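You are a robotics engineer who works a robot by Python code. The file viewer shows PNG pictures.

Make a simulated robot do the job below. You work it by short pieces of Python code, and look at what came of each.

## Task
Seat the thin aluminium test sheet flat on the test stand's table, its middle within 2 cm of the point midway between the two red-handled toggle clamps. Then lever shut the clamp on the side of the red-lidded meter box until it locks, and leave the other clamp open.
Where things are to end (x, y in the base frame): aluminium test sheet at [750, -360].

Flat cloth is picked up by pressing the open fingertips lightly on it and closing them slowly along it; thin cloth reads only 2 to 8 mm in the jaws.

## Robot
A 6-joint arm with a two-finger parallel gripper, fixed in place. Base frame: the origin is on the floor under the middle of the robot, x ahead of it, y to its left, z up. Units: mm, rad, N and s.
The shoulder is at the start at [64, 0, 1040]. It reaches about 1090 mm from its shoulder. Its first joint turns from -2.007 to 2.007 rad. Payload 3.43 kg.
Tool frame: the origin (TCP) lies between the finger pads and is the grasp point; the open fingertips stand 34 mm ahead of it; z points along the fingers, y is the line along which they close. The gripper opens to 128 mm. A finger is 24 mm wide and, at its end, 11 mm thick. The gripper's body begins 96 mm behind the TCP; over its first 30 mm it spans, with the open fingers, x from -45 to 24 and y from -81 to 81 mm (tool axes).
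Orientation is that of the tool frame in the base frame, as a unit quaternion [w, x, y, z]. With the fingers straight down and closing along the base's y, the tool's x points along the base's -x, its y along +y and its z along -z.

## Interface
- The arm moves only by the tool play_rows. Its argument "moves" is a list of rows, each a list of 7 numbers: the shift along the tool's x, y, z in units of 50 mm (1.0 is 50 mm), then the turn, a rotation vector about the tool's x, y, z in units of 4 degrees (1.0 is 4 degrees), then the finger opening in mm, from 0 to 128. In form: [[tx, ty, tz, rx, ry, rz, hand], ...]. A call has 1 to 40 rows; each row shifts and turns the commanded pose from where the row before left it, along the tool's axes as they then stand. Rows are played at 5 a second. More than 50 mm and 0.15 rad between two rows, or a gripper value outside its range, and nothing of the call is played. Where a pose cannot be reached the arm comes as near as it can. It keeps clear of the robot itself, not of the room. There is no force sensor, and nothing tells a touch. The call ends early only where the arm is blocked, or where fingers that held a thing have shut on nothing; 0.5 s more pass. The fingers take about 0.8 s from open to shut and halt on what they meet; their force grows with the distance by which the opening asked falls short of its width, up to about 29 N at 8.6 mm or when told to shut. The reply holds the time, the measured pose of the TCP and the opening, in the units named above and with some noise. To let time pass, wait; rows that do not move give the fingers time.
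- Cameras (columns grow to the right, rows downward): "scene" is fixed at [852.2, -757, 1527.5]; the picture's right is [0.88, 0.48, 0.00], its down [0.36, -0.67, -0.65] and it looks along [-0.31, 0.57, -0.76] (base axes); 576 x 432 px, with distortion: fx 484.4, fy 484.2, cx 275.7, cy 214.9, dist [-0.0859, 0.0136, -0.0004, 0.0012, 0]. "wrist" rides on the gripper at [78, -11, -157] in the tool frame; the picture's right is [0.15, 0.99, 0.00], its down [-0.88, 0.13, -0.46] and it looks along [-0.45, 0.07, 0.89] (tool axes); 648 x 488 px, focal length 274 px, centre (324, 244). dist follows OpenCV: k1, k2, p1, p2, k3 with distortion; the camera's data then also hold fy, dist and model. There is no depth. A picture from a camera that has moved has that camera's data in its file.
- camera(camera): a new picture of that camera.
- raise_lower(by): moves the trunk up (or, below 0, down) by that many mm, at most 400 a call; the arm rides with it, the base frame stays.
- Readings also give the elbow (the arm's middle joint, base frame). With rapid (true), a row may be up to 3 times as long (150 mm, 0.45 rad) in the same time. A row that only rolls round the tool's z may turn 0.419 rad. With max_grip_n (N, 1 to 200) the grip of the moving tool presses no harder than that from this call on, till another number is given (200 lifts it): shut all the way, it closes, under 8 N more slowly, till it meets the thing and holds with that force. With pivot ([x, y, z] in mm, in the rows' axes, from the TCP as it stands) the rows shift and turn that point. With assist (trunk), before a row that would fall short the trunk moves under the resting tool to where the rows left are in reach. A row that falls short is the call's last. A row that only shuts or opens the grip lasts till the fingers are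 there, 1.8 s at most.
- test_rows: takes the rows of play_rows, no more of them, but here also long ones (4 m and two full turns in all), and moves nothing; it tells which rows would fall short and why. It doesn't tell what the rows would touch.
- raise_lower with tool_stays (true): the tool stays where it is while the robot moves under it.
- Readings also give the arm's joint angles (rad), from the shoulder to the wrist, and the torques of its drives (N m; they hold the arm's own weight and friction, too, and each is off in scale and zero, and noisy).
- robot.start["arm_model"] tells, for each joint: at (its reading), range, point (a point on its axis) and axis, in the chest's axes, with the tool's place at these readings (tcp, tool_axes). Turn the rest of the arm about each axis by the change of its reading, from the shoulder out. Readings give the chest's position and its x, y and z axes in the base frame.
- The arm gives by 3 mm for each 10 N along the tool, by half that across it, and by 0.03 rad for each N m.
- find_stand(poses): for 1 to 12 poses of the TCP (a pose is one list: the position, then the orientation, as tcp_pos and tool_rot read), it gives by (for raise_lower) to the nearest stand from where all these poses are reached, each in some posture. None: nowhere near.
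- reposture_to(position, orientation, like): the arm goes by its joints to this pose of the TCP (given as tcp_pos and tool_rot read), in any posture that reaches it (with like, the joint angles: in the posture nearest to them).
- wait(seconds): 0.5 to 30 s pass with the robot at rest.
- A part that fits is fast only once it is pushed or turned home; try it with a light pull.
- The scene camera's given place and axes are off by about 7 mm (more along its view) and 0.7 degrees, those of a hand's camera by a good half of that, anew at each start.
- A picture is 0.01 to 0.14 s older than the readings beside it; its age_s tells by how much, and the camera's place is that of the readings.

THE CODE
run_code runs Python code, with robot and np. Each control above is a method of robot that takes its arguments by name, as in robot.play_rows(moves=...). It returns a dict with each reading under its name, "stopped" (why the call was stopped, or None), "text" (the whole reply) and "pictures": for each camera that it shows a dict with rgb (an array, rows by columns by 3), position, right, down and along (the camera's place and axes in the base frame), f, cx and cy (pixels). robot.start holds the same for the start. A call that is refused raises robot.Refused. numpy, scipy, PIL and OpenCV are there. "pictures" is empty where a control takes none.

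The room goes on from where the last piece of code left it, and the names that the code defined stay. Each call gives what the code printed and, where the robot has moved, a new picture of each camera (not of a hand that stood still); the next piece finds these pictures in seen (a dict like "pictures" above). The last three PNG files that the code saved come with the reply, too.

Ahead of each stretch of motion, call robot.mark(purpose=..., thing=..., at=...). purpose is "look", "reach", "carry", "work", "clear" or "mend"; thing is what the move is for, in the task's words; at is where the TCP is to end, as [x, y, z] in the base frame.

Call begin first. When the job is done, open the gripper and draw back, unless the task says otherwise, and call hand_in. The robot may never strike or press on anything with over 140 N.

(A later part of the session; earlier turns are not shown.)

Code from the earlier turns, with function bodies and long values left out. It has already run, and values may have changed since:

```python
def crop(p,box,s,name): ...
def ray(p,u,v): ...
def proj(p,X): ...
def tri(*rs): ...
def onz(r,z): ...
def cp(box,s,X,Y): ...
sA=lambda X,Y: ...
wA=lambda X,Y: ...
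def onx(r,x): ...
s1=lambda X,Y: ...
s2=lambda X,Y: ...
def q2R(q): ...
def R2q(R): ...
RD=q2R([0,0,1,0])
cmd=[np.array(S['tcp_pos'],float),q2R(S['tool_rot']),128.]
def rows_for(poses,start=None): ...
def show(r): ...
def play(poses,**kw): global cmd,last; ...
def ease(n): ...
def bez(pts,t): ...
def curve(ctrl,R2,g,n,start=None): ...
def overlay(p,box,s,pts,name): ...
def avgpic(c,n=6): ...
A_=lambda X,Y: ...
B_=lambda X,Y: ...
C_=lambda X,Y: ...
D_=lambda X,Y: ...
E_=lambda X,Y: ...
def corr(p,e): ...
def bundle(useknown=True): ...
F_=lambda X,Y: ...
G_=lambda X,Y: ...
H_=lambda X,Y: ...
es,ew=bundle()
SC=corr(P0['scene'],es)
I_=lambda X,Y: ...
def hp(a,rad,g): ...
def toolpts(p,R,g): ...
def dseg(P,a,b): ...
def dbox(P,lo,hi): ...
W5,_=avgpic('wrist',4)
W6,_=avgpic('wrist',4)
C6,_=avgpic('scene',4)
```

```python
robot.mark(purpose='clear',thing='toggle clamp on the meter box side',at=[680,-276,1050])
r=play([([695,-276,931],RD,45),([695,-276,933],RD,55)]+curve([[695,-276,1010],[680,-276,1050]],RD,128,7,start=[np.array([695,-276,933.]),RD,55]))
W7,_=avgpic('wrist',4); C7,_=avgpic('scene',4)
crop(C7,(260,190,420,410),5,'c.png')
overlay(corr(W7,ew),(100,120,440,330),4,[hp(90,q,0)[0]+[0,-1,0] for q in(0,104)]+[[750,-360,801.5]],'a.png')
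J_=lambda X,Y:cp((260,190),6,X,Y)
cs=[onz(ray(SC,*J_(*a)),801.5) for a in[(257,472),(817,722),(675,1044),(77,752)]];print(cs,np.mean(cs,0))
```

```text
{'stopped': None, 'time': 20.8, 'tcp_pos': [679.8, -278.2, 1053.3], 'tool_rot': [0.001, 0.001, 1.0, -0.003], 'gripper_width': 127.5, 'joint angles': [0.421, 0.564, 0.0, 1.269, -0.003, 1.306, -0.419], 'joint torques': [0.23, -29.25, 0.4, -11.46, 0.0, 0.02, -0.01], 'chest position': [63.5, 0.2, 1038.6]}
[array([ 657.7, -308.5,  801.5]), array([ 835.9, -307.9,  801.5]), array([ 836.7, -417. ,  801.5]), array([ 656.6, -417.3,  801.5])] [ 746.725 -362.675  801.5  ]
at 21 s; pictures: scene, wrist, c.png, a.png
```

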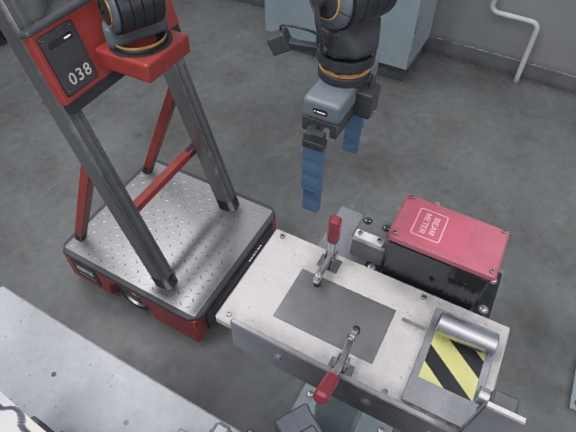

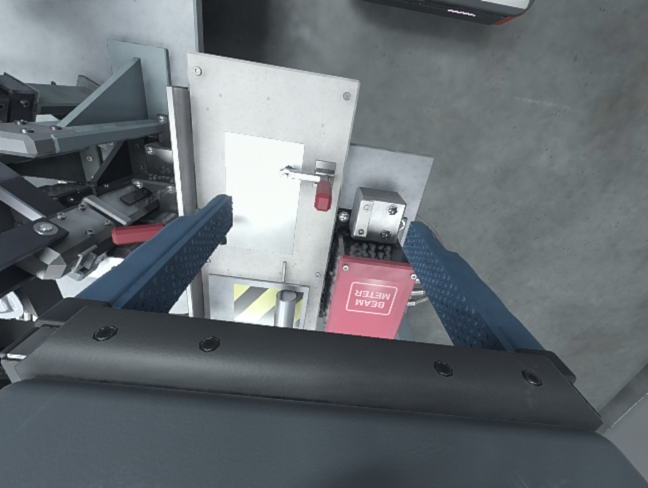

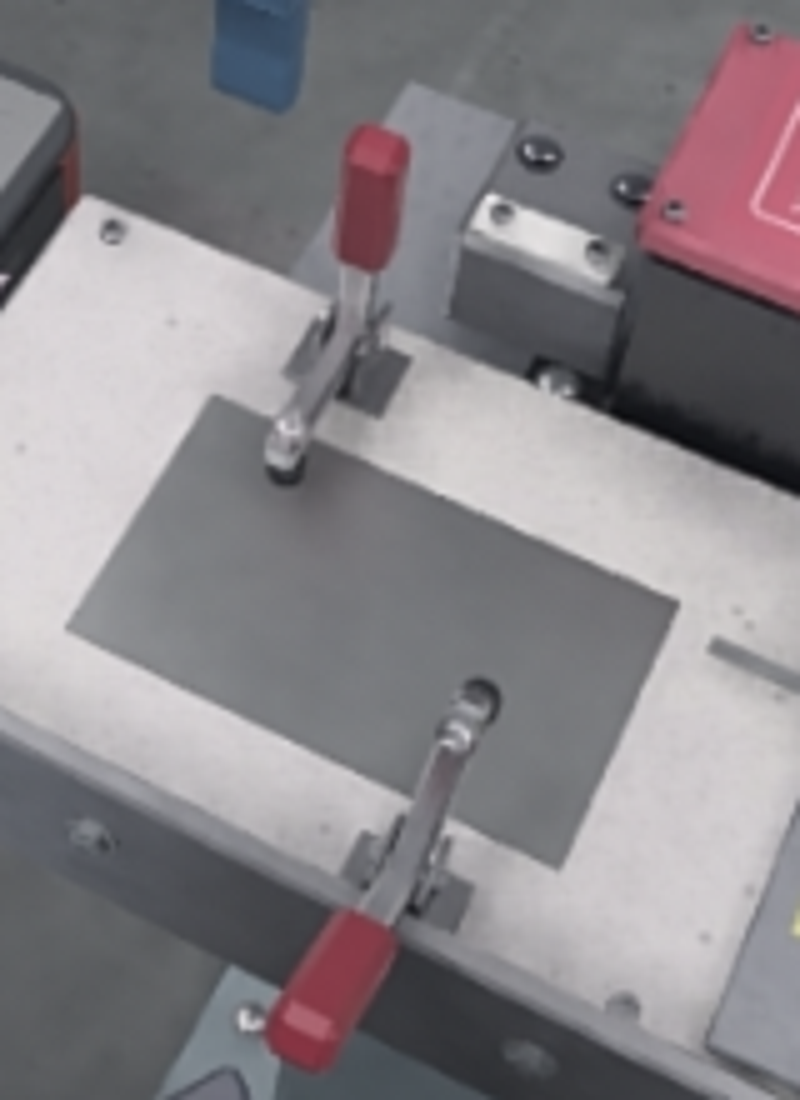

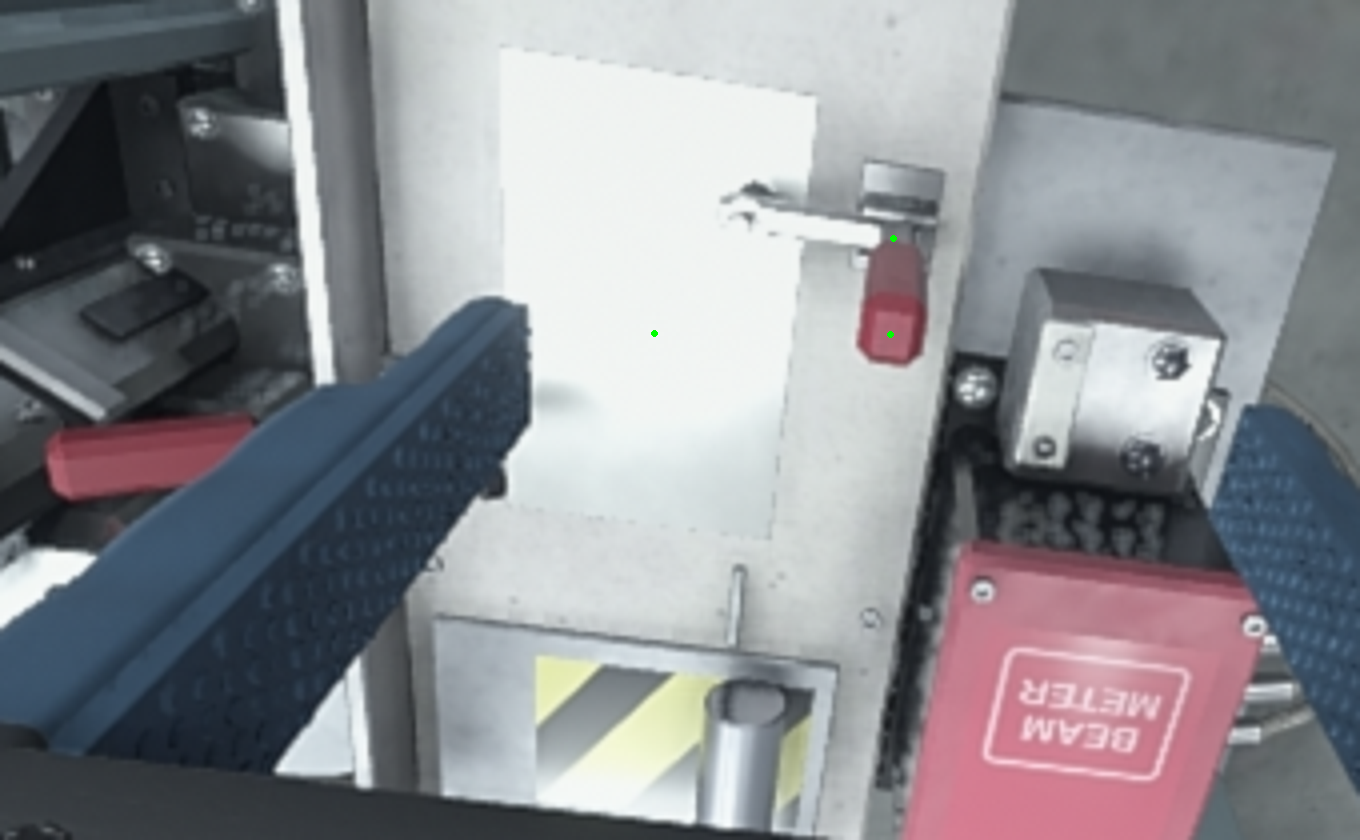

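Request:
hand_in()

```text
Handed in.
```

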